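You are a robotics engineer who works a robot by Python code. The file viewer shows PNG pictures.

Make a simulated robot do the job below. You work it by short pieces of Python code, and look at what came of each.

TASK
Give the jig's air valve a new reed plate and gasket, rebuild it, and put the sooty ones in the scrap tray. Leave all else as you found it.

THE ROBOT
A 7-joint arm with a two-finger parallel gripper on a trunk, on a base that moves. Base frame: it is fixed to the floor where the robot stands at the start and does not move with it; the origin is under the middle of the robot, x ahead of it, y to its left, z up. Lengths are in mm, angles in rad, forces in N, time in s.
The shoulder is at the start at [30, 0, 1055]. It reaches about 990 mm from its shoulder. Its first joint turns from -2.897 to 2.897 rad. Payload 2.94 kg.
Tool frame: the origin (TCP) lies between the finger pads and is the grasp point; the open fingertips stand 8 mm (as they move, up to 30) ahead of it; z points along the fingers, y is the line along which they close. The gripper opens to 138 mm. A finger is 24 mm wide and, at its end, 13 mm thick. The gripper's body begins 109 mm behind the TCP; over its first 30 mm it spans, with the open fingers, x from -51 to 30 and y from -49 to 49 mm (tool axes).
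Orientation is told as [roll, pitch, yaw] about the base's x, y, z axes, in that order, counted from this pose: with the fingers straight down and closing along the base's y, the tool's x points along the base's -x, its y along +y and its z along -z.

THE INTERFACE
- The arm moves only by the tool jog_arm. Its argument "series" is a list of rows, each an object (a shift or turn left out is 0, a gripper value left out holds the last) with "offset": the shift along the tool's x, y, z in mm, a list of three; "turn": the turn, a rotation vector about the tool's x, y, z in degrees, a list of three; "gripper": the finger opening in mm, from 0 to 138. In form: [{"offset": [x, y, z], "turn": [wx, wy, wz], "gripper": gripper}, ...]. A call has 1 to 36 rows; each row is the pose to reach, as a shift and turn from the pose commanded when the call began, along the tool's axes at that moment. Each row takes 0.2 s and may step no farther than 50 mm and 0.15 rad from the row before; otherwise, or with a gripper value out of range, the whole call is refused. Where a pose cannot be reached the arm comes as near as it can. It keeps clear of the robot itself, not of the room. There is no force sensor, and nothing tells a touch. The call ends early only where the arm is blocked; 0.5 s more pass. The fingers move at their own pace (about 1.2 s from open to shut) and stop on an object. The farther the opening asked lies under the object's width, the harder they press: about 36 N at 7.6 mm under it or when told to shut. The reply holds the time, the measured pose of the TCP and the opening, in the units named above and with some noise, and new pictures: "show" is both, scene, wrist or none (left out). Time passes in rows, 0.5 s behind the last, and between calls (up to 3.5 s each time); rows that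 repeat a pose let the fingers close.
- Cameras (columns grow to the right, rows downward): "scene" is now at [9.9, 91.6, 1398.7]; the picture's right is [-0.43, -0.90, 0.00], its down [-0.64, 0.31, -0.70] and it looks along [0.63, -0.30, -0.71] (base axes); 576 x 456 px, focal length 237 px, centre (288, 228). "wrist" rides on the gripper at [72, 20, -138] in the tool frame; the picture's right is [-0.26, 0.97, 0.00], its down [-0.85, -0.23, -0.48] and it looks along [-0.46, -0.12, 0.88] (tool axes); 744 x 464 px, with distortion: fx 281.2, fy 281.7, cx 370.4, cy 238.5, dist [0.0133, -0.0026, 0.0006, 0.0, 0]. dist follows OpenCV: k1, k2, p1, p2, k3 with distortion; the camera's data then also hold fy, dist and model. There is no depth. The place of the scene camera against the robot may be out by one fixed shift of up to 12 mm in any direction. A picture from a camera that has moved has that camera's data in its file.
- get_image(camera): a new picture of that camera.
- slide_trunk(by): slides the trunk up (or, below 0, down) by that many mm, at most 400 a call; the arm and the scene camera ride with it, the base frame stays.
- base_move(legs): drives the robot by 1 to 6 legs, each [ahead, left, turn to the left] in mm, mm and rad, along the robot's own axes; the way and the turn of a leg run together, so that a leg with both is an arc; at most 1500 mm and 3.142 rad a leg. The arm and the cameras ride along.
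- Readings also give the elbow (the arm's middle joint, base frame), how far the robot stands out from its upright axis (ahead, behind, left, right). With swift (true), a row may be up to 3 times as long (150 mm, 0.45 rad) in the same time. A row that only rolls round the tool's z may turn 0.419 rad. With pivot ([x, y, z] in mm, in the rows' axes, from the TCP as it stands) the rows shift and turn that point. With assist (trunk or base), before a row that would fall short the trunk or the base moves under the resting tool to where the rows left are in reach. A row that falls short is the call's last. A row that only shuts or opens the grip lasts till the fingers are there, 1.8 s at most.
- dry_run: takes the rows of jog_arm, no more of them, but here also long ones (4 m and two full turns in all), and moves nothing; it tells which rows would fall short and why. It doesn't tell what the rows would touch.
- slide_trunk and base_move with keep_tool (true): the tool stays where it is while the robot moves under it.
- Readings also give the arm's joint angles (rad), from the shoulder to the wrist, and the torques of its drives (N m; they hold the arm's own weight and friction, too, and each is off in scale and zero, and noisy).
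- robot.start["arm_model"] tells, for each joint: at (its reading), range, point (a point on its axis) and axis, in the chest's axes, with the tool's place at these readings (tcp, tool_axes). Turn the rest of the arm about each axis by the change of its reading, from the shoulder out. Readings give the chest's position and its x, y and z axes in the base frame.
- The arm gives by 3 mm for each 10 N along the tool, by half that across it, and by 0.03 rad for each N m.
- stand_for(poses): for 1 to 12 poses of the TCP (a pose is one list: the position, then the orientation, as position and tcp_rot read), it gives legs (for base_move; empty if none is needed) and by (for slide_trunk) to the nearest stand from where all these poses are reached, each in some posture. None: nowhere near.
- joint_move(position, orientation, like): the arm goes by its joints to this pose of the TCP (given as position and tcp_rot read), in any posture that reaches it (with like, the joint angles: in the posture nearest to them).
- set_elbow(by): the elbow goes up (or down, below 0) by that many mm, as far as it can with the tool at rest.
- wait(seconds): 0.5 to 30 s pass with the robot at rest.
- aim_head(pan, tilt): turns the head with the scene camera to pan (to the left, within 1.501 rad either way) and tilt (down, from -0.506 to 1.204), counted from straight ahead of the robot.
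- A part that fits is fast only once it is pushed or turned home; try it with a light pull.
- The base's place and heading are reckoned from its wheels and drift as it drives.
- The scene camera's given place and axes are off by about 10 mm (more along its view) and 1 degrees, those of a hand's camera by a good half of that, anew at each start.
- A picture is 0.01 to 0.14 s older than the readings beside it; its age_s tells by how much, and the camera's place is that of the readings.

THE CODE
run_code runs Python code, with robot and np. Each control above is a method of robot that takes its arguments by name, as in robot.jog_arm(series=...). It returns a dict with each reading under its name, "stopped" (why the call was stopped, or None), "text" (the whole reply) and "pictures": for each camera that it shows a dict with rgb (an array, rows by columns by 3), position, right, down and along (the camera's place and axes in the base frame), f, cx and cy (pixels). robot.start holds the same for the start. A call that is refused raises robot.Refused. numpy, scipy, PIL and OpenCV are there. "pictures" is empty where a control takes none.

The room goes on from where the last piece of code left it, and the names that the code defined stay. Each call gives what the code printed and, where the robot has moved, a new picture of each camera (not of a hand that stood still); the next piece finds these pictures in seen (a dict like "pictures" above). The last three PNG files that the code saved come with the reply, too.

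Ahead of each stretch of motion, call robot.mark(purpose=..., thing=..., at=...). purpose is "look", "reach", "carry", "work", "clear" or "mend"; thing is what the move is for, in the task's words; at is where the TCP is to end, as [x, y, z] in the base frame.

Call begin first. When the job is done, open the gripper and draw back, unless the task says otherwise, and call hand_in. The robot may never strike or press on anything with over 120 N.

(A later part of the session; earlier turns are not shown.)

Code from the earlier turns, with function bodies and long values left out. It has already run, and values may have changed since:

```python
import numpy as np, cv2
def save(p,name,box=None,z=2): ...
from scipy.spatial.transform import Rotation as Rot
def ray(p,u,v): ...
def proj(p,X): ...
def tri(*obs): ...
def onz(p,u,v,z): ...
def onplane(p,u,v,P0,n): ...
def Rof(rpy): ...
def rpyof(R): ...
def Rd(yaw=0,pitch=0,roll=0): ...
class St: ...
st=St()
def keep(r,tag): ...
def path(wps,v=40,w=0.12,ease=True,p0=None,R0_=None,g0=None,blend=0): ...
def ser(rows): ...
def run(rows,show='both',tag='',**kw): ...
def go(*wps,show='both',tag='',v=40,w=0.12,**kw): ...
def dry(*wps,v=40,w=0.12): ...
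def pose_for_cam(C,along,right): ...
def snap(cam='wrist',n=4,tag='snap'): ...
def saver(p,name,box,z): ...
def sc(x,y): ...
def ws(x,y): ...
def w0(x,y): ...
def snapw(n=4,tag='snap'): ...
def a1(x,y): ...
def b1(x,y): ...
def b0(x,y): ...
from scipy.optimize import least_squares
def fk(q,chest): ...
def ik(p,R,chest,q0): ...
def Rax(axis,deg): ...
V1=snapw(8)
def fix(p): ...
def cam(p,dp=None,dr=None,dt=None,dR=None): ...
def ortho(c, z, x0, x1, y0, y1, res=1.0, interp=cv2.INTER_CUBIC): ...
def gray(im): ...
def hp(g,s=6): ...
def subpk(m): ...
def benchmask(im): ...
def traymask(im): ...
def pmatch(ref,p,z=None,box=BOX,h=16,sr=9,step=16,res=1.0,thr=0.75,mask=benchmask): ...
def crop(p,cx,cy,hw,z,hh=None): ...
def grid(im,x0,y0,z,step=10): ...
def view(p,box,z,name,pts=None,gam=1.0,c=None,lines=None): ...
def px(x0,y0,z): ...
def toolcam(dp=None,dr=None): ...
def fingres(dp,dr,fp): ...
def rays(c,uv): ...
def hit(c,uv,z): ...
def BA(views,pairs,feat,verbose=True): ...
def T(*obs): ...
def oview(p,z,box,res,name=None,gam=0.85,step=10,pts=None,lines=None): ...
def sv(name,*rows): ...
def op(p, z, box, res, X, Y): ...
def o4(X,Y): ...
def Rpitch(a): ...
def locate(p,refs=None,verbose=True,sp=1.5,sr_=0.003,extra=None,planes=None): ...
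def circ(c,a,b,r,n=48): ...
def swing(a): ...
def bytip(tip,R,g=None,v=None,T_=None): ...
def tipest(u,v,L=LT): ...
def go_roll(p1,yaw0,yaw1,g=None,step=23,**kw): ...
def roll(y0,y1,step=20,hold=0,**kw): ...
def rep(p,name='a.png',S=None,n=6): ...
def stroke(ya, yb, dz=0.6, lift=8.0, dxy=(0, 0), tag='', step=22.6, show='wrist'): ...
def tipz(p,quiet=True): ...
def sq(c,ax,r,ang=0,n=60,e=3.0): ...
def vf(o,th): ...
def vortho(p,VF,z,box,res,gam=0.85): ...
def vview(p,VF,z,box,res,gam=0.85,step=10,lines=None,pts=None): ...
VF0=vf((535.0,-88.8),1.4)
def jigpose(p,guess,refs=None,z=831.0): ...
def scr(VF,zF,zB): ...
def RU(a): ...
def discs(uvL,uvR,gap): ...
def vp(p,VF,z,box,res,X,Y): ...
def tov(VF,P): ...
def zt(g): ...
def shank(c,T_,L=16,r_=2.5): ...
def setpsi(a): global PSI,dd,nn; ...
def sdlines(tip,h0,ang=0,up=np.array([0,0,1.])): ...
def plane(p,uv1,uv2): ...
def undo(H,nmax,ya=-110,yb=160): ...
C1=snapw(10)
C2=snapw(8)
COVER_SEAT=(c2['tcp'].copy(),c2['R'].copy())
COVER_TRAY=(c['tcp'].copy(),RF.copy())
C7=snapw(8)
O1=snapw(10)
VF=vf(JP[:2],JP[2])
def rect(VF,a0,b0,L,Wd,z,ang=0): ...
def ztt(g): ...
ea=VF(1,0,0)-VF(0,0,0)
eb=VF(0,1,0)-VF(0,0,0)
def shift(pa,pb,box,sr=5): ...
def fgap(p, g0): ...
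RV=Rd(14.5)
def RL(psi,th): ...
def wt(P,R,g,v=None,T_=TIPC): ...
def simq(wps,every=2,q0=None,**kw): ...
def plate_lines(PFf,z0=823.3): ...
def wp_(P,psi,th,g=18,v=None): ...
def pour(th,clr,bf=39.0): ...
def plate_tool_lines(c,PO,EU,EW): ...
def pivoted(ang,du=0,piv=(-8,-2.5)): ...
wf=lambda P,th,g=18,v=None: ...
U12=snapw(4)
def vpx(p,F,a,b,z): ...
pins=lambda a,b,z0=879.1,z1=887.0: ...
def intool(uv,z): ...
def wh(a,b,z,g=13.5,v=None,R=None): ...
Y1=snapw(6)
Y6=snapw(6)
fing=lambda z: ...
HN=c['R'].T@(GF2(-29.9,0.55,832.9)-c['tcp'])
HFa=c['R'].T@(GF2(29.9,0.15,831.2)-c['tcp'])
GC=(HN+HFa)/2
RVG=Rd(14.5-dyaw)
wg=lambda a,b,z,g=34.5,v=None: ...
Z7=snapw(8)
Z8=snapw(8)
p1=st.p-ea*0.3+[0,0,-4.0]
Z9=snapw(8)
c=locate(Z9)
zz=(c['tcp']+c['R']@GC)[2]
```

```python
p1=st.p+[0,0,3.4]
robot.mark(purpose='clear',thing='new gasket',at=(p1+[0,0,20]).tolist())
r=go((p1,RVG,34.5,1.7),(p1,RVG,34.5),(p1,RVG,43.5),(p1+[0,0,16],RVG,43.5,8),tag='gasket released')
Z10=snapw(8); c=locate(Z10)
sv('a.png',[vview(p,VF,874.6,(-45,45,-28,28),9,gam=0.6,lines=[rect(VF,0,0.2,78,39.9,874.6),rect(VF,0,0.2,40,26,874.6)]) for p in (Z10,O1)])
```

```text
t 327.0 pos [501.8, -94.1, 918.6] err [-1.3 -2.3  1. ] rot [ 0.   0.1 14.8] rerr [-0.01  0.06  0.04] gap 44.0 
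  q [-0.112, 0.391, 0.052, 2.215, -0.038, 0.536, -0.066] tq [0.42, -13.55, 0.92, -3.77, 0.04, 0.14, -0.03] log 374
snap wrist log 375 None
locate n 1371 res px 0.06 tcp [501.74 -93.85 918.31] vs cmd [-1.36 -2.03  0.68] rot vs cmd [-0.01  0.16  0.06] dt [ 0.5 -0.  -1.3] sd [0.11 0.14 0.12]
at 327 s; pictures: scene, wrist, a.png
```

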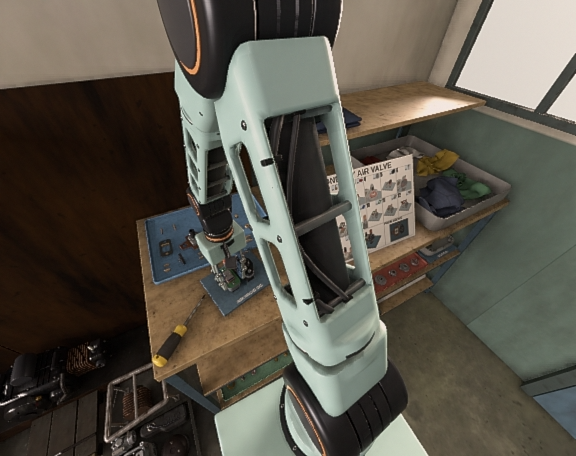

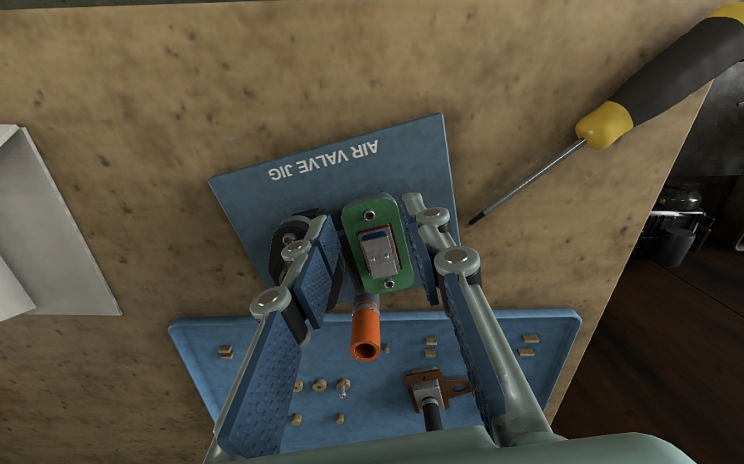

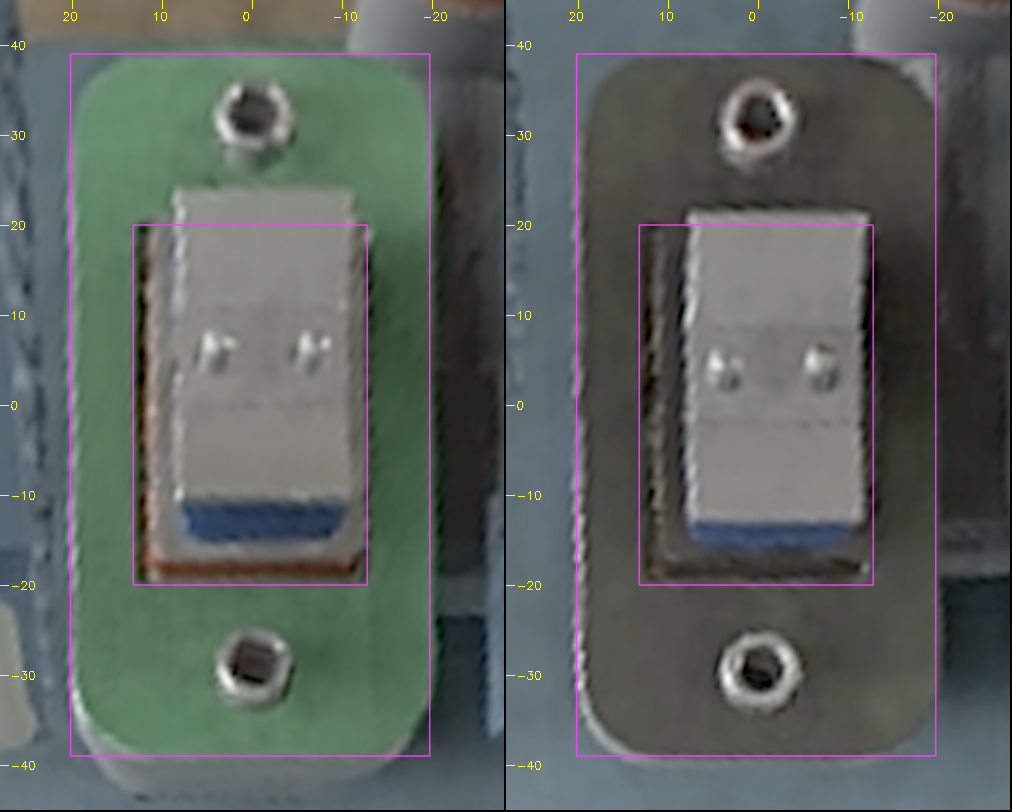

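```python
print(COVER_TRAY,COVER_SEAT)
robot.mark(purpose='reach',thing='cover with its bracket and hose',at=[765.7,-21.7,880.5])
r=go((VF(-17,1,930),RV,42,14),(VF(1.5,0.3,934.3),RV,42,14),tag='check stack')
Z11=snapw(8); c=locate(Z11); print(tov(VF,c['tcp']).round(1))
sv('a.png',[vview(p,VF,879.1,(-42,42,-22,22),9,gam=0.7,lines=[rect(VF,0,0,37.3,23.3,879.1)]) for p in (Z11,Y6,O1)])
CF=vf((765.7,-21.7),14.5)
sv('b.png',[vview(p,CF,832,(-55,55,-40,75),4.5,gam=0.8) for p in (C7,U12)],[vview(p,CF,881,(-30,30,-30,30),6,gam=0.6) for p in (C7,U12,Y1)])
```

```text
(array([765.69482975, -21.72730114, 880.94738654]), array([[-0.96813362, -0.25043423,  0.        ],
       [-0.25043423,  0.96813362,  0.        ],
       [ 0.        ,  0.        , -1.        ]])) (array([532.36955028, -86.74789374, 930.95736765]), array([[-9.67650210e-01, -2.52294156e-01, -8.54200721e-04],
       [-2.52294549e-01,  9.67650407e-01,  3.87857650e-04],
       [ 7.28713457e-04,  5.90820723e-04, -9.99999560e-01]]))
t 328.2 pos [533.3, -86.3, 936.0] err [-0.3 -1.1  1.7] rot [ 0.   0.2 14.8] rerr [-0.04  0.17  0.28] gap 42.2 
  q [-0.115, 0.412, 0.054, 2.103, -0.037, 0.63, -0.065] tq [0.32, -14.89, 1.04, -4.05, 0.02, -0.06, 0.02] log 377
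snap wrist log 378 None
locate n 1320 res px 0.06 tcp [532.58 -87.27 935.09] vs cmd [-1.05 -2.04  0.79] rot vs cmd [-0.03  0.35  0.3 ] dt [0.  1.  0.4] sd [0.14 0.18 0.13]
[ -0.   -1.4 935.1]
at 328 s; pictures: scene, wrist, a.png, b.png
```

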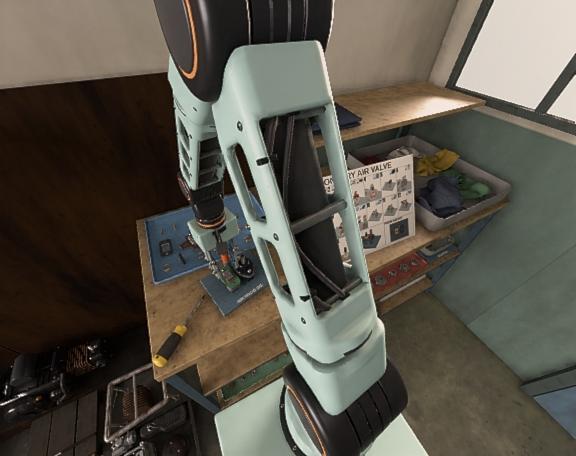

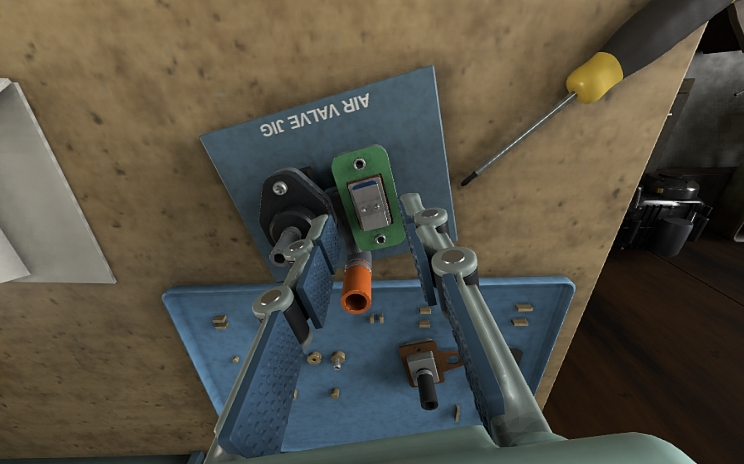

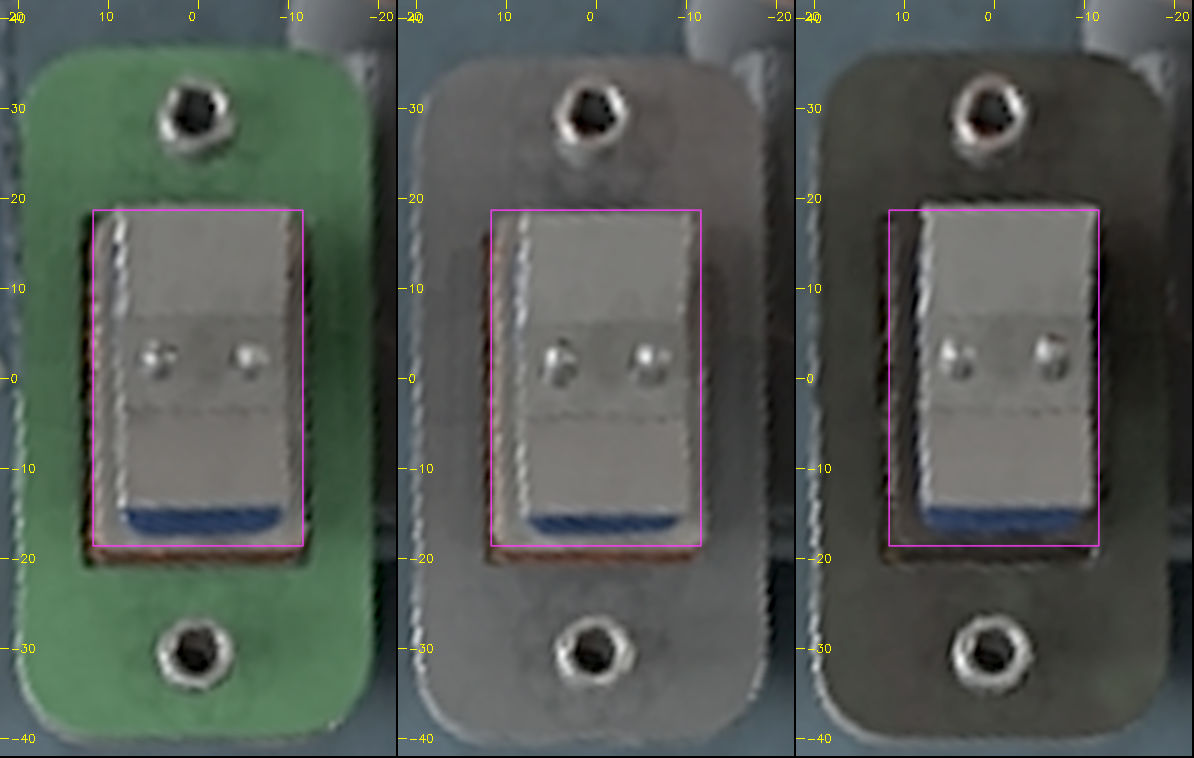

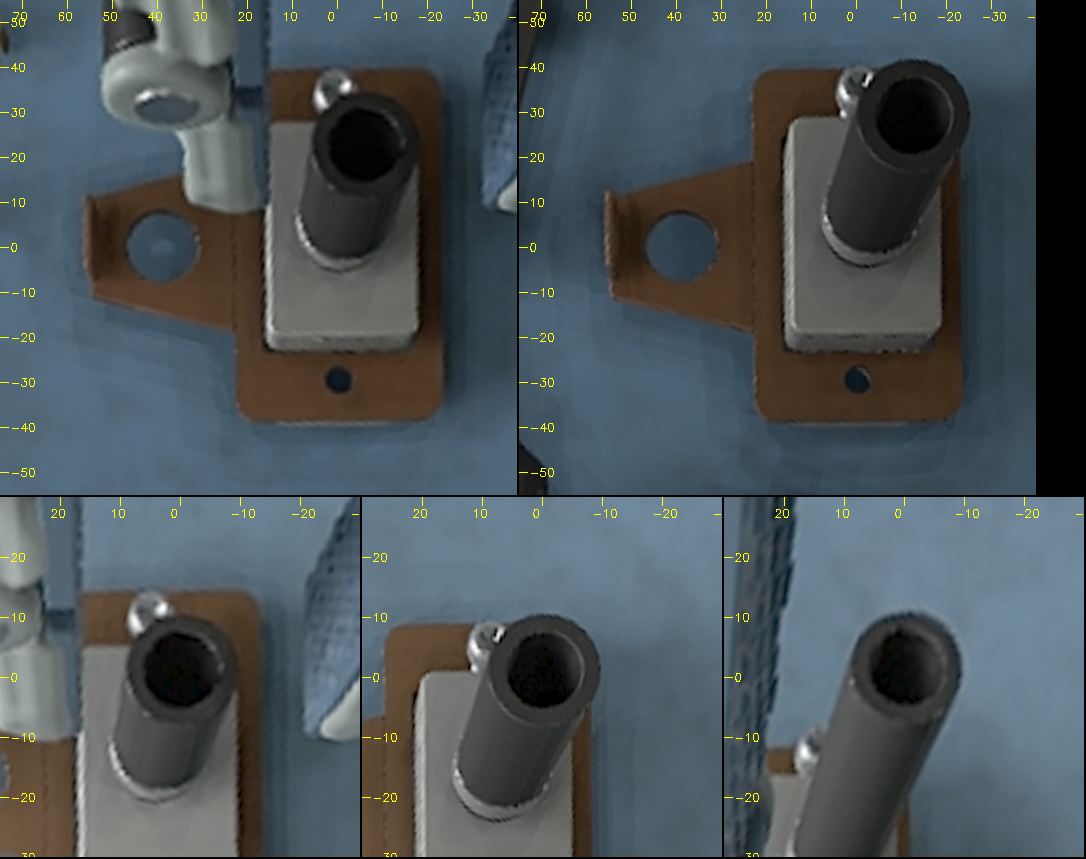

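```python
CT=CF(0.5,-0.2,880.9)
r=go((VF(25,10,950),RV,36,24),((660,-40,955),RV,34,38),((745,-25,935),RV,34,34),(CT+[0.9,0.9,30],RV,34,18),(CT+[0.9,0.9,10],RV,34,12),(CT+[0.9,0.9,-0.6],RV,34,5),tag='at hose',show='wrist')
H1=snapw(4); c=locate(H1); print(tov(CF,c['tcp']).round(2))
sv('a.png',[view(p,(300,140,440,300),4,None,gam=0.7) for p in (H1,C2)])
```

```text
t 331.7 pos [766.2, -22.6, 881.3] err [-0.9 -1.7  1. ] rot [ 0.1 -0.1 14.7] rerr [ 0.14 -0.08  0.23] gap 34.1 
  q [-0.178, 1.054, 0.051, 1.056, -0.051, 1.031, -0.03] tq [0.58, -24.63, 1.25, -5.92, 0.01, -0.08, -0.02] log 379
snap wrist log 380 None
locate n 335 res px 0.13 tcp [766.05 -21.45 881.03] vs cmd [-1.09 -0.58  0.73] rot vs cmd [0.05 0.03 0.23] dt [1.3 0.6 0.6] sd [0.15 0.15 0.24]
[4.0000e-01 1.6000e-01 8.8103e+02]
at 332 s; pictures: scene, wrist, a.png
```

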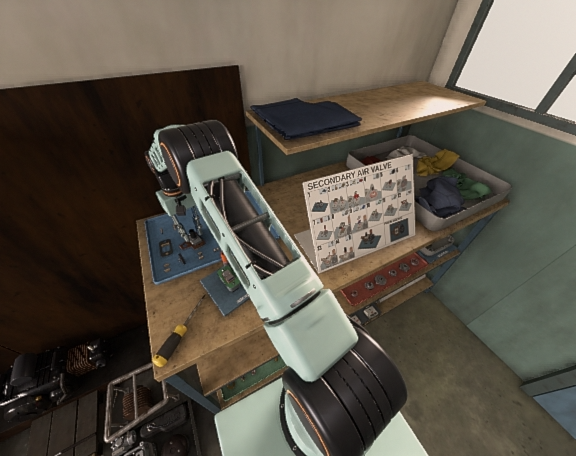

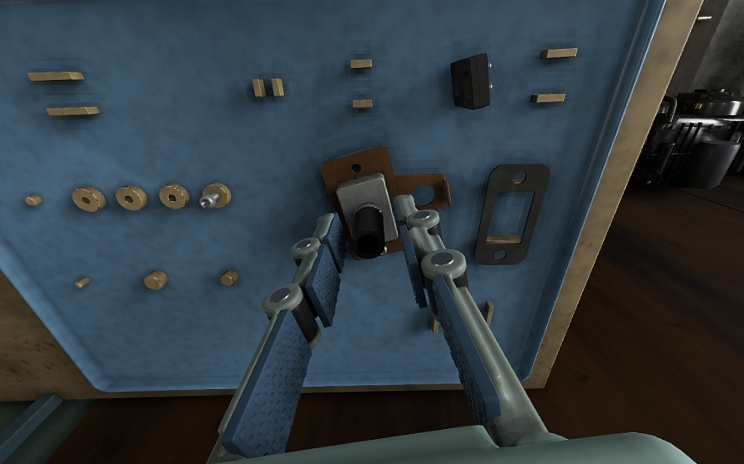

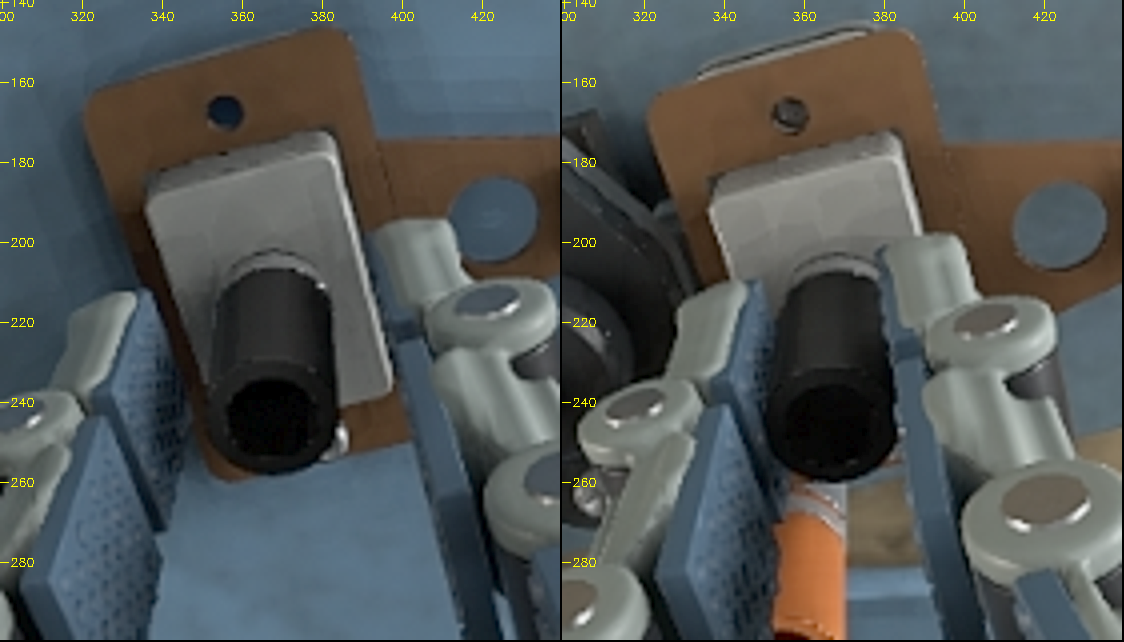

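```python
r=go((st.p,RV,12),tag='hose gripped',show='wrist')
H2=snapw(4)
CS=COVER_SEAT[0]
robot.mark(purpose='carry',thing='cover with its bracket and hose',at=CS.tolist())
r=go((st.p+[0,0,4],RV,12,4),(st.p+[0,0,20],RV,12,8),((748,-24,935),RV,12,18),((690,-36,972),RV,12,26),((600,-58,988),RV,12,28),((552,-76,983),RV,12,22),(CS+[3,0,36],RV,12,14),(CS+[1.3,1.3,24],RV,12,7),(CS+[1.3,1.3,16],RV,12,4),tag='cover over valve')
H3=snapw(8); c=locate(H3); print('vs seat',(tov(VF,c['tcp'])-tov(VF,CS)).round(2))
for nm,b in (('cover near',(334,172,388,200)),('hole',(346,158,366,178)),('ear',(405,178,440,212)),('brk',(318,143,392,172))): print(nm,shift(C2,H3,b,5),shift(H2,H3,b,5))
sv('a.png',[view(p,(300,130,450,280),4,None,gam=0.7) for p in (H3,C2)])
```

```text
t 332.7 pos [766.3, -22.7, 881.3] err [-0.8 -1.8  1. ] rot [ 0.1 -0.1 14.7] rerr [ 0.14 -0.08  0.23] gap 19.1 
  q [-0.178, 1.054, 0.051, 1.056, -0.051, 1.031, -0.03] tq [0.36, -23.97, 1.09, -6.09, 0.04, 0.07, -0.01] log 381
snap wrist log 382 None
t 337.5 pos [532.5, -86.3, 948.2] err [-1.2 -0.9  1.2] rot [ 0.1 -0.1 14.7] rerr [ 0.14 -0.08  0.23] gap 19.1 
  q [-0.115, 0.382, 0.056, 2.105, -0.033, 0.654, -0.065] tq [0.24, -14.22, 0.88, -4.71, 0.0, -0.06, 0.02] log 384
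snap wrist log 385 None
locate n 1488 res px 0.06 tcp [532.   -86.39 947.24] vs cmd [-1.67 -0.94  0.28] rot vs cmd [0.06 0.04 0.26] dt [ 0.2 -0.4 -0.2] sd [0.15 0.18 0.14]
vs seat [-0.27  0.44 16.28]
cover near (np.float32(-0.45), np.float32(0.05), 0.98) (np.float32(-0.09), np.float32(0.09), 0.98)
hole (np.float32(-1.19), np.float32(0.68), 0.5) (np.float32(-0.72), np.float32(1.01), 0.42)
ear (np.float32(-1.03), np.float32(-1.01), 0.97) (np.float32(0.26), np.float32(0.02), 0.92)
brk (np.float32(-0.37), np.float32(0.01), 0.73) (np.float32(-0.25), np.float32(0.31), 0.52)
at 338 s; pictures: scene, wrist, a.png
```

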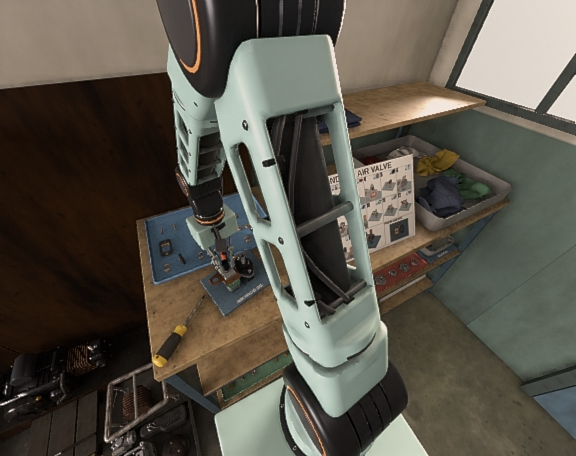

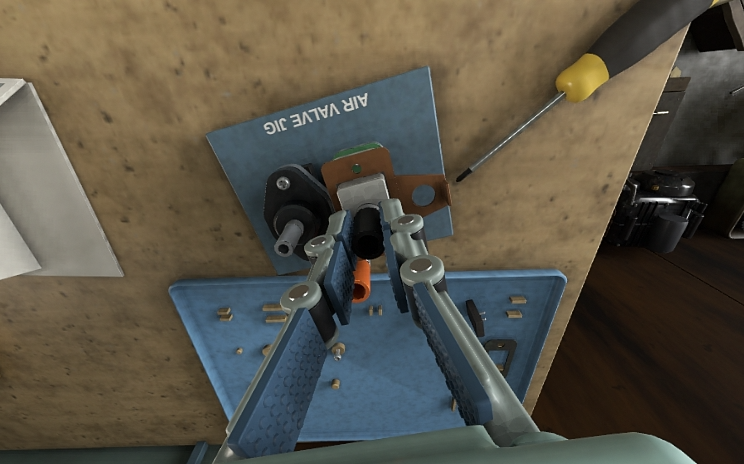

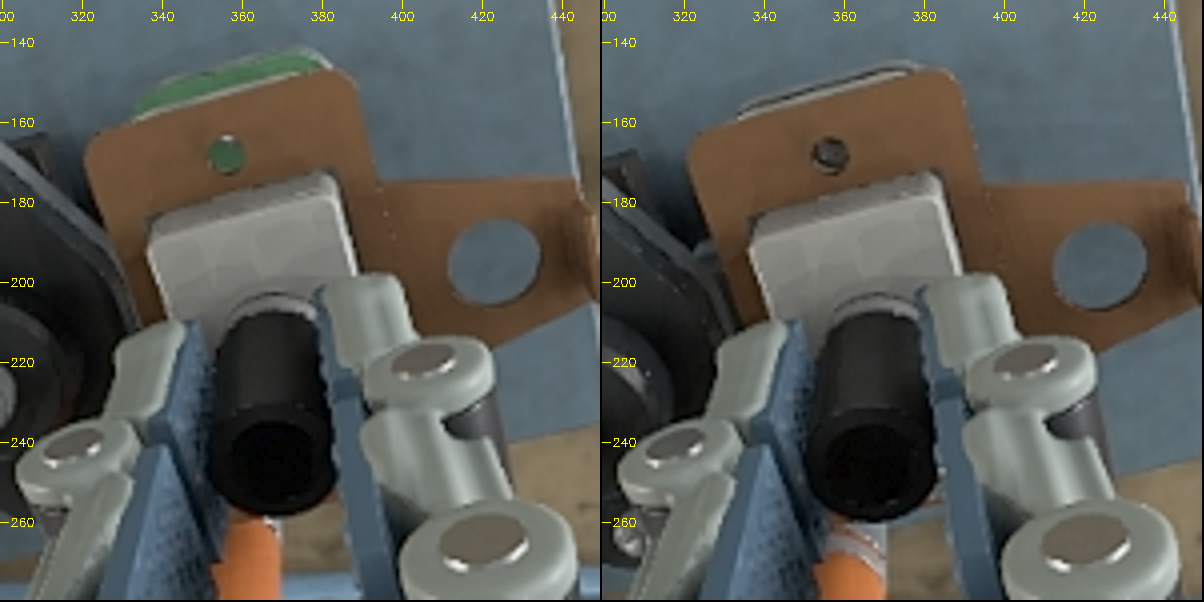

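```python
RC=Rd(14.5-1.0)
p1=st.p+ea*0.3-eb*0.3
r=go((p1+[0,0,-5],RC,12,2.5),(p1+[0,0,-10.6],RC,12,1.4),tag='cover low')
H4=snapw(8); c=locate(H4); print('vs seat',(tov(VF,c['tcp'])-tov(VF,CS)).round(2),'yaw',np.degrees(rpyof(c['R'])).round(2))
for nm,b in (('cover near',(334,172,388,200)),('ear',(405,178,440,212))): print(nm,shift(C2,H4,b,5),shift(H3,H4,b,5))
sv('a.png',[view(p,(300,130,450,280),4,None,gam=0.7) for p in (H4,C2)])
```

```text
t 339.1 pos [533.4, -87.2, 935.7] err [-0.6 -1.5 -0.7] rot [-0.1 -0.1 13.8] rerr [-0.03 -0.12  0.25] gap 19.1 
  q [-0.119, 0.407, 0.051, 2.107, -0.033, 0.628, -0.049] tq [0.23, -15.23, 0.99, -4.29, 0.0, -0.01, -0.01] log 387
snap wrist log 388 None
locate n 1455 res px 0.06 tcp [532.79 -87.22 937.79] vs cmd [-1.25 -1.56  1.43] rot vs cmd [0.03 0.02 0.24] dt [0.9 0.5 0.6] sd [0.14 0.18 0.13]
vs seat [ 0.29 -0.56  6.83] yaw [4.000e-02 1.000e-02 1.374e+01]
cover near (np.float32(-0.45), np.float32(0.07), 0.98) (np.float32(0.0), np.float32(0.02), 1.0)
ear (np.float32(-1.08), np.float32(-1.02), 0.98) (np.float32(-0.03), np.float32(0.01), 0.99)
at 339 s; pictures: scene, wrist, a.png
```

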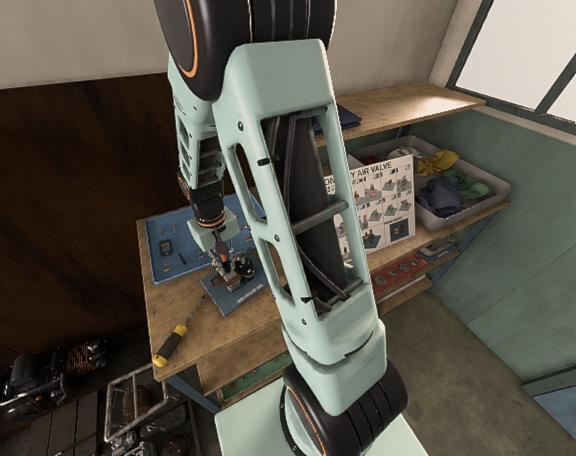

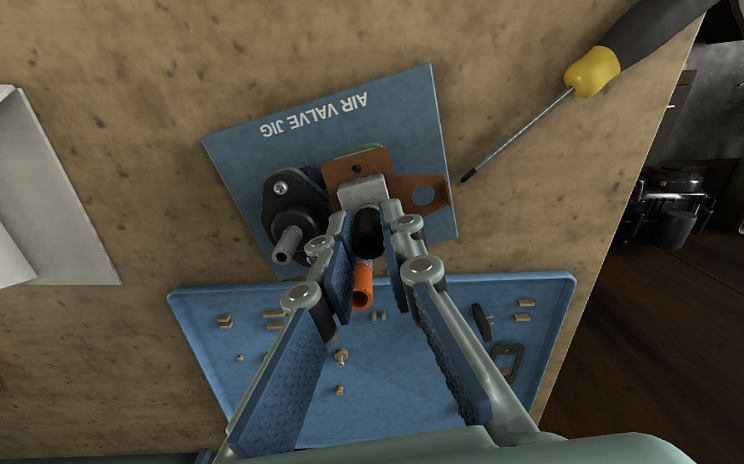

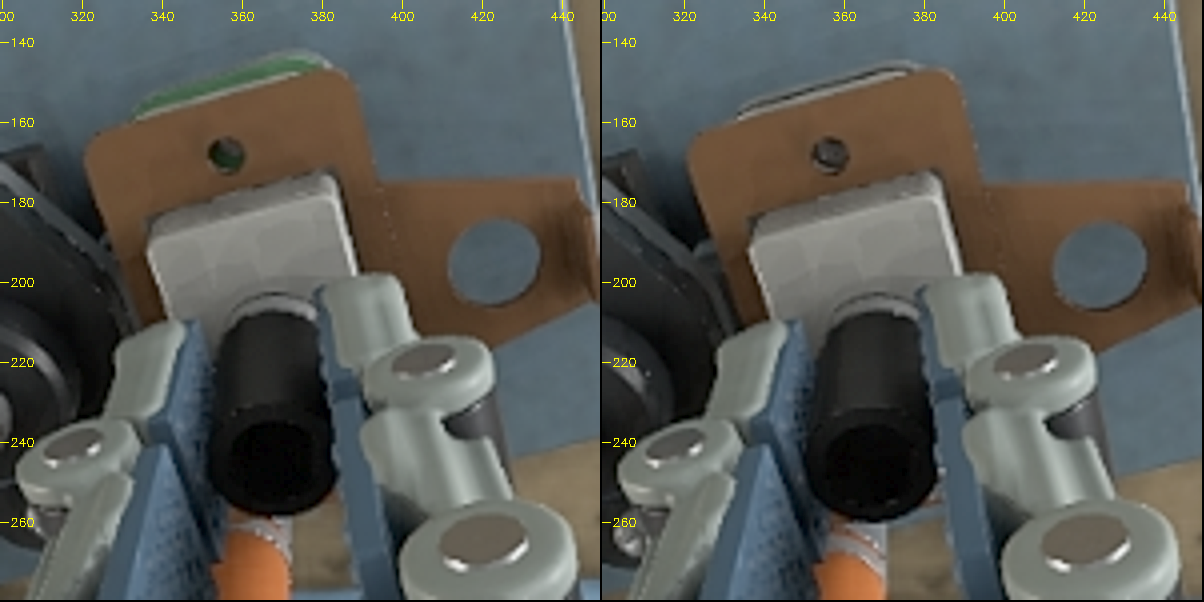

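```python
p1=st.p-ea*0.1+eb*0.55
r=go((p1+[0,0,-1.2],RC,12,0.7),(p1+[0,0,-7.6],RC,12,0.9),tag='cover down')
H5=snapw(8); c=locate(H5); print('vs seat',(tov(VF,c['tcp'])-tov(VF,CS)).round(2),'yaw',np.degrees(rpyof(c['R'])).round(2))
for nm,b in (('cover near',(334,172,388,200)),('ear',(405,178,440,212))): print(nm,shift(C2,H5,b,5),shift(H3,H5,b,5))
sv('a.png',[view(p,(300,130,450,280),4,None,gam=0.7) for p in (H5,C2)])
```

```text
t 341.3 pos [532.5, -86.3, 936.3] err [-1.3 -1.1  7.5] rot [ 0.  -0.3 13.7] rerr [ 0.07 -0.28  0.19] gap 19.1 
  q [-0.119, 0.412, 0.051, 2.105, -0.033, 0.623, -0.049] tq [0.47, -8.57, 0.99, -1.69, 0.03, -0.78, -0.02] log 390
snap wrist log 391 None
locate n 1441 res px 0.06 tcp [532.89 -87.13 935.65] vs cmd [-0.91 -1.97  6.89] rot vs cmd [-0.01 -0.08  0.23] dt [ 1.1  0.1 -0.2] sd [0.14 0.18 0.13]
vs seat [ 0.41 -0.5   4.69] yaw [-0.03 -0.08 13.73]
cover near (np.float32(-0.3), np.float32(0.14), 0.98) (np.float32(0.09), np.float32(-0.06), 0.99)
ear (np.float32(-0.75), np.float32(-1.32), 0.97) (np.float32(0.31), np.float32(-0.25), 0.97)
at 341 s; pictures: scene, wrist, a.png
```

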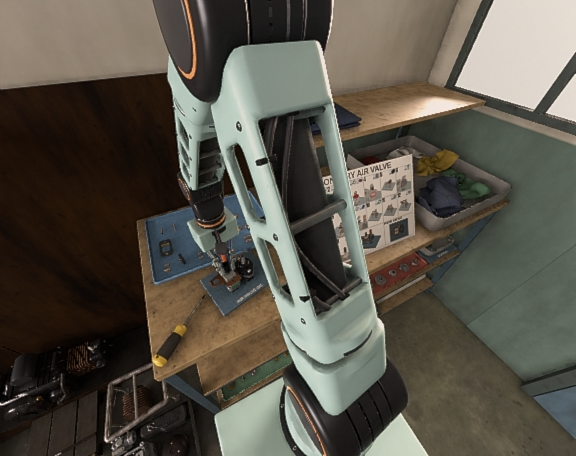

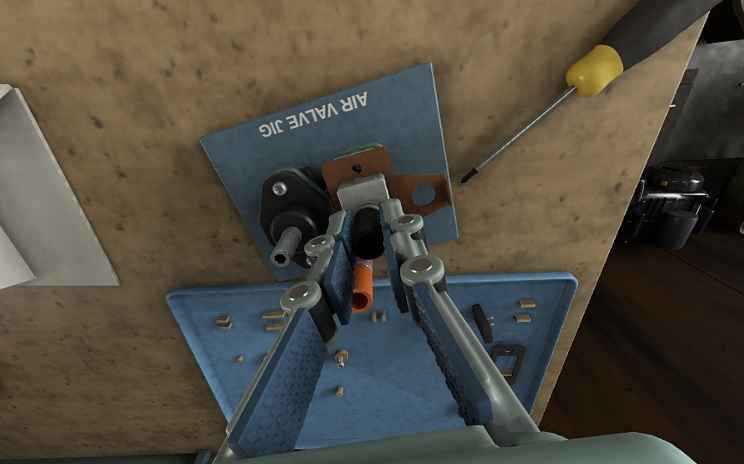

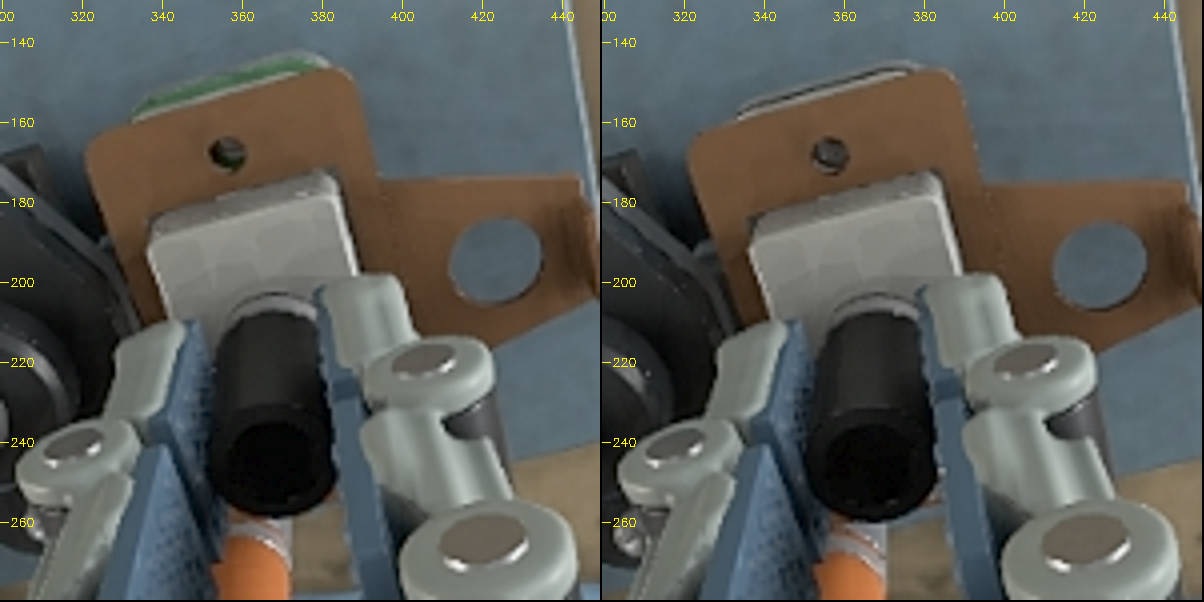

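```python
robot.mark(purpose='work',thing='cover: ease it over the plate and dowels',at=CS.tolist())
p1=st.p+[0,0,4.6]
r=go((p1,RC,12,2.3),(p1-ea*1.1+eb*1.0,RC,12,0.3),tag='cover slide')
H6=snapw(8); c=locate(H6); print('vs seat',(tov(VF,c['tcp'])-tov(VF,CS)).round(2),'yaw',np.degrees(rpyof(c['R'])).round(2))
for nm,b in (('cover near',(334,172,388,200)),('ear',(405,178,440,212))): print(nm,shift(C2,H6,b,5),shift(H3,H6,b,5))
sv('a.png',[view(p,(300,130,450,280),4,None,gam=0.7) for p in (H6,C2)])
```

```text
t 343.1 pos [530.2, -85.8, 936.1] err [-2.3 -1.3  2.7] rot [-0.1 -0.3 13.6] rerr [ 0.02 -0.35  0.08] gap 19.1 
  q [-0.122, 0.403, 0.051, 2.117, -0.035, 0.614, -0.044] tq [-0.23, -13.49, 1.38, -2.96, 0.05, 0.38, 0.08] log 393
snap wrist log 394 None
locate n 1459 res px 0.07 tcp [530.96 -86.57 935.31] vs cmd [-1.53 -2.11  1.95] rot vs cmd [ 0.04 -0.22  0.2 ] dt [ 0.3 -0.  -0.7] sd [0.14 0.17 0.13]
vs seat [-1.32  0.52  4.35] yaw [-1.00e-02 -2.20e-01  1.37e+01]
cover near (np.float32(-0.24), np.float32(0.21), 0.98) (np.float32(0.19), np.float32(0.15), 0.99)
ear (np.float32(-0.59), np.float32(-1.03), 0.98) (np.float32(0.45), np.float32(-0.02), 0.97)
at 343 s; pictures: scene, wrist, a.png
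```

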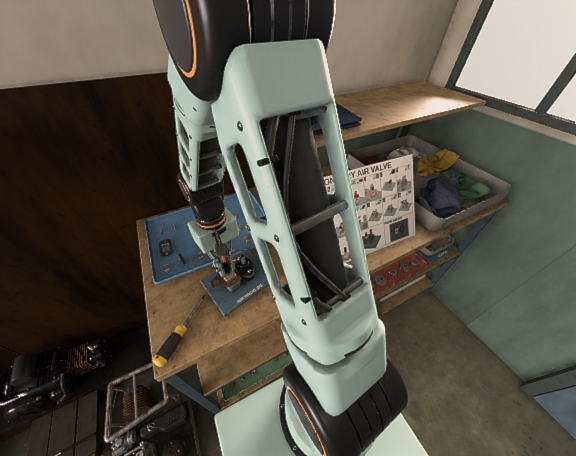

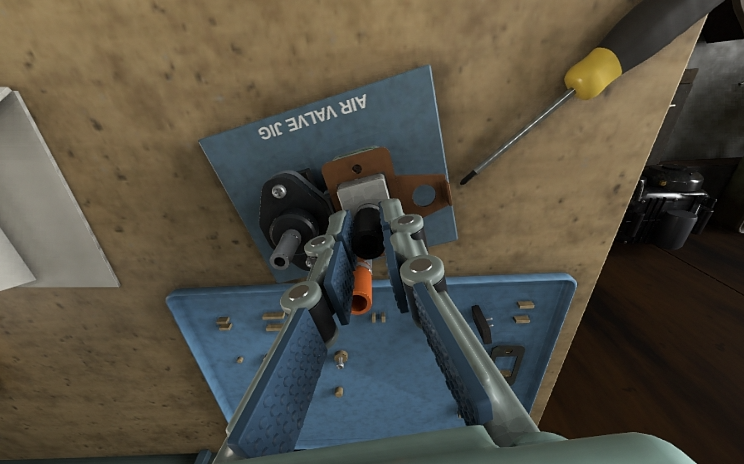

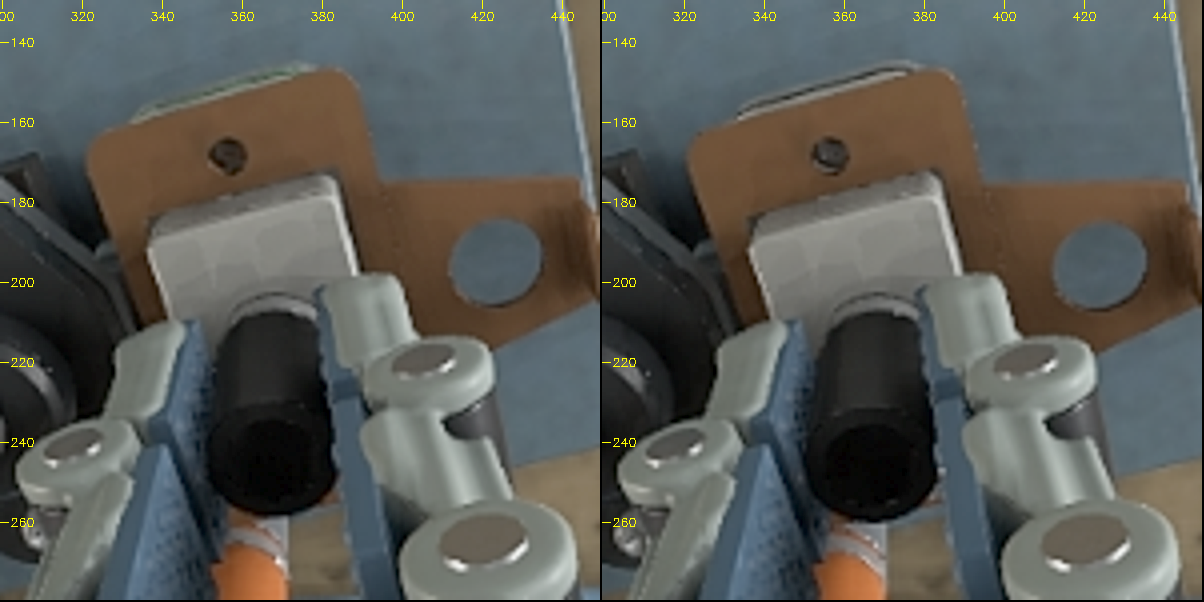

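```python
p1=st.p+[0,0,-1.3]
r=go((p1,RC,12,0.7),(p1+ea*1.8-eb*0.5,RC,12,0.27),tag='cover slide2')
H7=snapw(8); c=locate(H7); print('vs seat',(tov(VF,c['tcp'])-tov(VF,CS)).round(2),'yaw',np.degrees(rpyof(c['R'])).round(2))
for nm,b in (('cover near',(334,172,388,200)),('ear',(405,178,440,212))): print(nm,shift(C2,H7,b,5),shift(H3,H7,b,5))
sv('a.png',[view(p,(300,130,450,280),4,None,gam=0.7) for p in (H7,C2)])
```

```text
t 345.0 pos [530.5, -86.3, 933.8] err [-3.9 -1.8  1.7] rot [-0.1  0.1 13.8] rerr [-0.14  0.08  0.25] gap 19.1 
  q [-0.122, 0.412, 0.051, 2.108, -0.035, 0.625, -0.044] tq [-0.36, -13.52, 1.46, -6.05, 0.15, -1.34, 0.0] log 396
snap wrist log 397 None
locate n 1474 res px 0.06 tcp [530.42 -86.39 934.25] vs cmd [-3.94 -1.89  2.19] rot vs cmd [-0.05  0.27  0.23] dt [ 0.2  0.5 -0.4] sd [0.13 0.17 0.13]
vs seat [-1.8   0.84  3.29] yaw [ 0.02  0.28 13.73]
cover near (np.float32(-0.04), np.float32(0.82), 0.96) (np.float32(0.43), np.float32(0.81), 0.98)
ear (np.float32(-0.24), np.float32(0.52), 0.97) (np.float32(0.82), np.float32(1.56), 0.97)
at 345 s; pictures: scene, wrist, a.png
```

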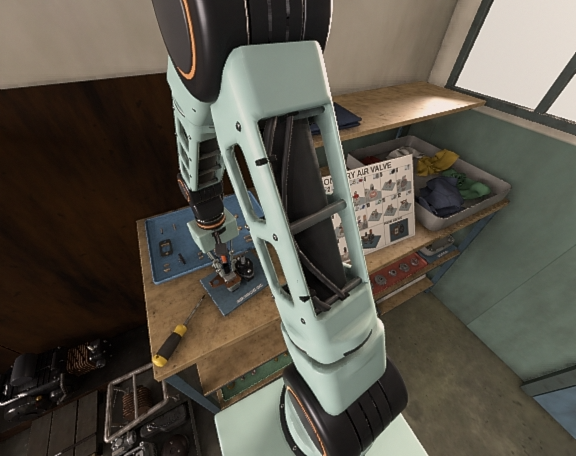

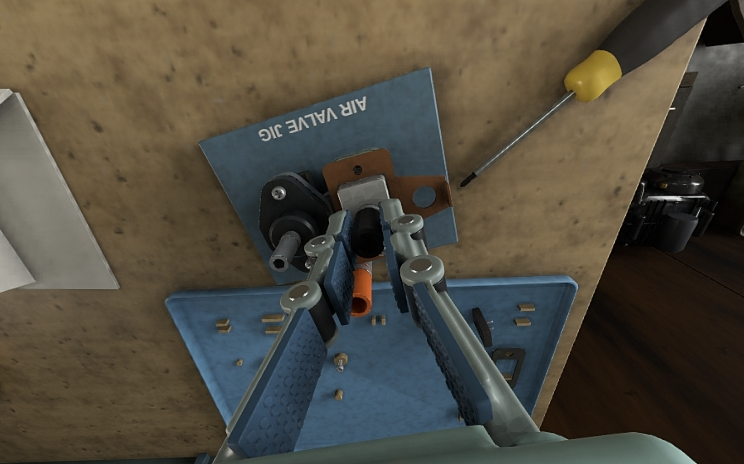

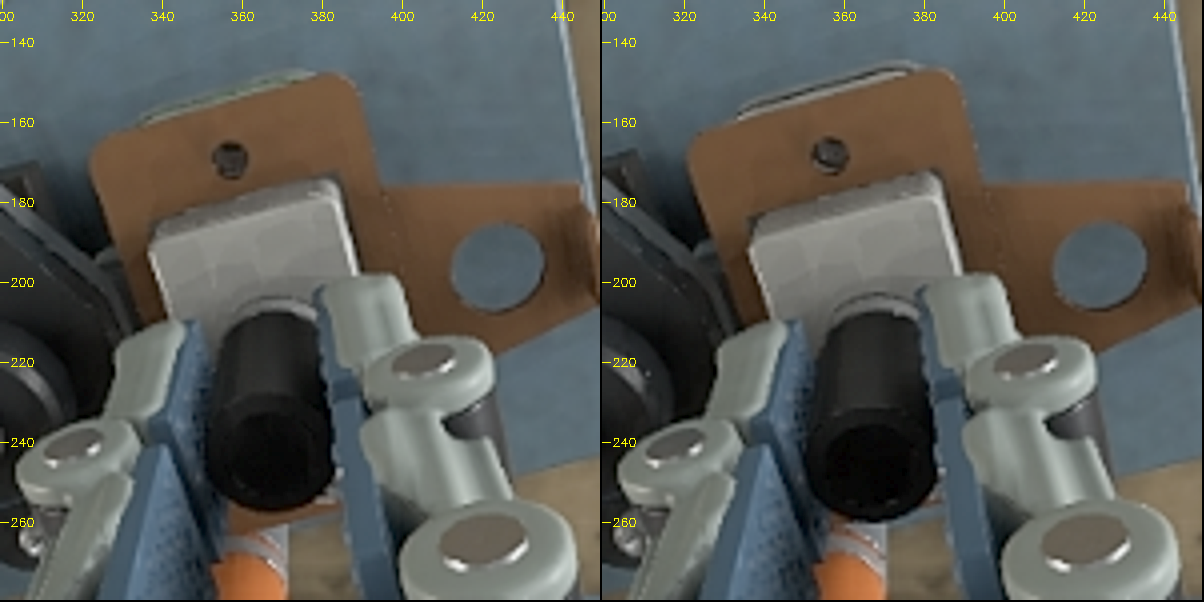

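```python
cC=cam(C2)
def feat(uv,z):
    P=hit(cC,uv,z)[0]; return P
FE=[((356.5,168.2),881.6,7),((423.8,195.8),881.6,15),((339,182),891.5,7),((380,174),891.5,7),((366.5,247),931.3,14),((385,150),881.6,7),((325,165),881.6,7),((440,178),881.6,6)]
def coverpose(p,verbose=True):
    c=cam(p); X=[];U=[]
    for uv,z,h in FE:
        u,v=int(round(uv[0])),int(round(uv[1])); s_=shift(C2,p,(u-h,v-h,u+h,v+h),7)
        if s_ and s_[2]>0.72: X.append(feat(uv,z)); U.append(np.array(uv)+np.array(s_[:2],float))
        if verbose: print(uv,s_)
    X=np.array(X);U=np.array(U); O=VF(0,0,874.6)
    def f(x):
        Rr=Rot.from_rotvec(x[3]*ea/57.3+x[4]*eb/57.3+np.array([0,0,x[5]])/57.3).as_matrix()
        Y=O+x[0]*ea+x[1]*eb+[0,0,x[2]]+(X-O)@Rr.T
        dz=c['tcp'][2]-cC['tcp'][2]
        return np.r_[((proj(c,Y)-U)/0.2).ravel(),(x[2]-dz)/0.4,x[3]/0.4]
    s=least_squares(f,np.zeros(6),loss='soft_l1'); print('base da,db,dz, roll,pitch,yaw',s.x.round(2),'res',np.abs(s.fun[:-2]*0.2).mean().round(2),len(X)); return s.x
print('hole in C2',tov(VF,feat((356.5,168.2),881.6)).round(2),'hose',tov(VF,feat((366.5,247),931.3)).round(2))
for p in (H4,H5,H6): coverpose(p,False)
x=coverpose(H7)
```

```text
hole in C2 [-29.53  -0.89 881.6 ] hose [  2.09  -2.15 931.3 ]
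base da,db,dz, roll,pitch,yaw [ 0.5  -1.08  5.15 -1.13  0.16 -0.58] res 0.12 7
base da,db,dz, roll,pitch,yaw [ 0.53 -0.7   3.33 -0.73  0.18 -0.33] res 0.17 7
base da,db,dz, roll,pitch,yaw [-0.64  0.34  3.01 -0.63 -0.6  -0.37] res 0.13 8
(356.5, 168.2) (np.float32(0.3), np.float32(1.06), 0.85)
(423.8, 195.8) (np.float32(-0.23), np.float32(0.53), 0.97)
(339, 182) (np.float32(0.42), np.float32(1.16), 0.93)
(380, 174) (np.float32(-0.21), np.float32(0.85), 0.96)
(366.5, 247) (np.float32(0.44), np.float32(-2.45), 0.92)
(385, 150) (np.float32(-0.03), np.float32(1.23), 0.8)
(325, 165) (np.float32(0.97), np.float32(1.76), 0.94)
(440, 178) (np.float32(-0.94), np.float32(0.1), 0.96)
base da,db,dz, roll,pitch,yaw [-0.21  0.73  1.86 -0.49 -2.29 -0.12] res 0.17 8
at 345 s; pictures: none, as the robot has not moved
```

```python
p1=st.p-ea*1.3-eb*0.8+[0,0,-0.8]
r=go((p1,Rd(13.0),12,0.3),tag='cover slide3')
H8=snapw(8); c=locate(H8); print('vs seat',(tov(VF,c['tcp'])-tov(VF,CS)).round(2),'yaw',np.degrees(rpyof(c['R'])).round(2))
x=coverpose(H8,False)
sv('a.png',[view(p,(300,130,450,280),4,None,gam=0.7) for p in (H8,C2)])
```

```text
t 346.3 pos [530.6, -86.6, 933.7] err [-2.7 -1.   2.4] rot [ 0.3  0.2 13.3] rerr [0.23 0.29 0.29] gap 19.1 
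  q [-0.117, 0.414, 0.052, 2.107, -0.026, 0.628, -0.047] tq [0.62, -12.95, 0.17, -4.57, -0.26, -1.01, 0.06] log 399
snap wrist log 400 None
locate n 1477 res px 0.06 tcp [530.52 -86.73 934.17] vs cmd [-2.78 -1.13  2.92] rot vs cmd [0.23 0.48 0.33] dt [ 1.  -0.1 -1.2] sd [0.13 0.17 0.13]
vs seat [-1.79  0.48  3.22] yaw [ 0.33  0.42 13.33]
base da,db,dz, roll,pitch,yaw [ 0.11  0.82  1.83  0.09 -2.74  0.32] res 0.19 8
at 346 s; pictures: scene, wrist, a.png
```

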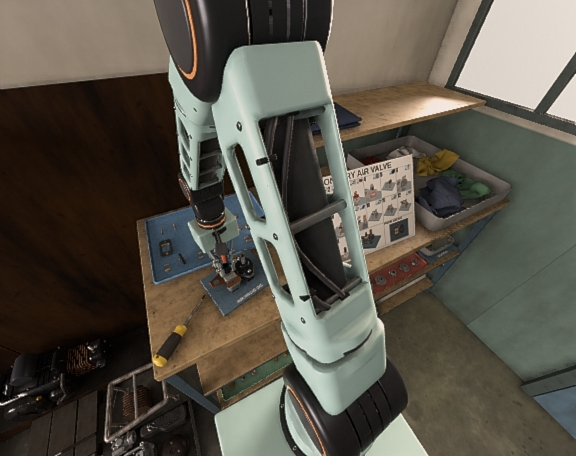

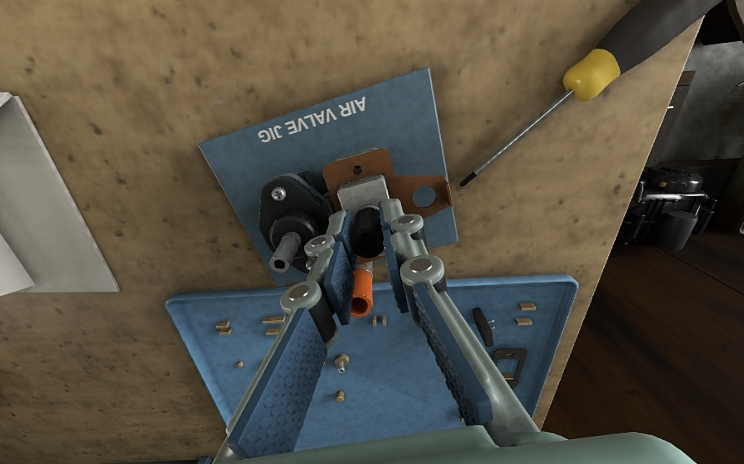

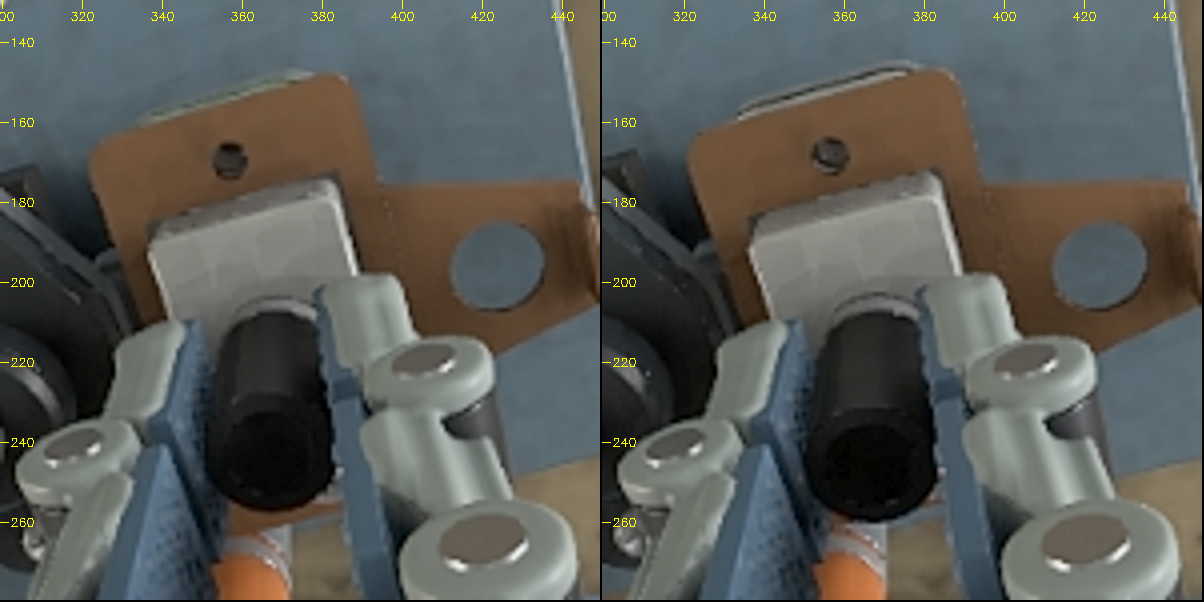

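```python
ims=[vview(V1,VF0,891.5,(-45,35,-28,28),7,gam=0.7,lines=[rect(VF0,0,0,46,32,891.5)]),vview(C2,VF,891.5,(-45,35,-28,28),7,gam=0.7,lines=[rect(VF,0,0,46,32,891.5)]),vview(H8,VF,892.2,(-45,35,-28,28),7,gam=0.7,lines=[rect(VF,0,0,46,32,892.2)])]
ims2=[vview(C1,VF,891.5,(-45,35,-28,28),7,gam=0.7,lines=[rect(VF,0,0,46,32,891.5)]),vview(H1,CF,840.2,(-45,35,-28,28),7,gam=0.7,lines=[rect(CF,0,0,46,32,840.2)]),vview(H4,VF,897,(-45,35,-28,28),7,gam=0.7,lines=[rect(VF,0,0,46,32,897)])]
sv('a.png',ims,ims2)
```

```text
at 346 s; pictures: a.png
```

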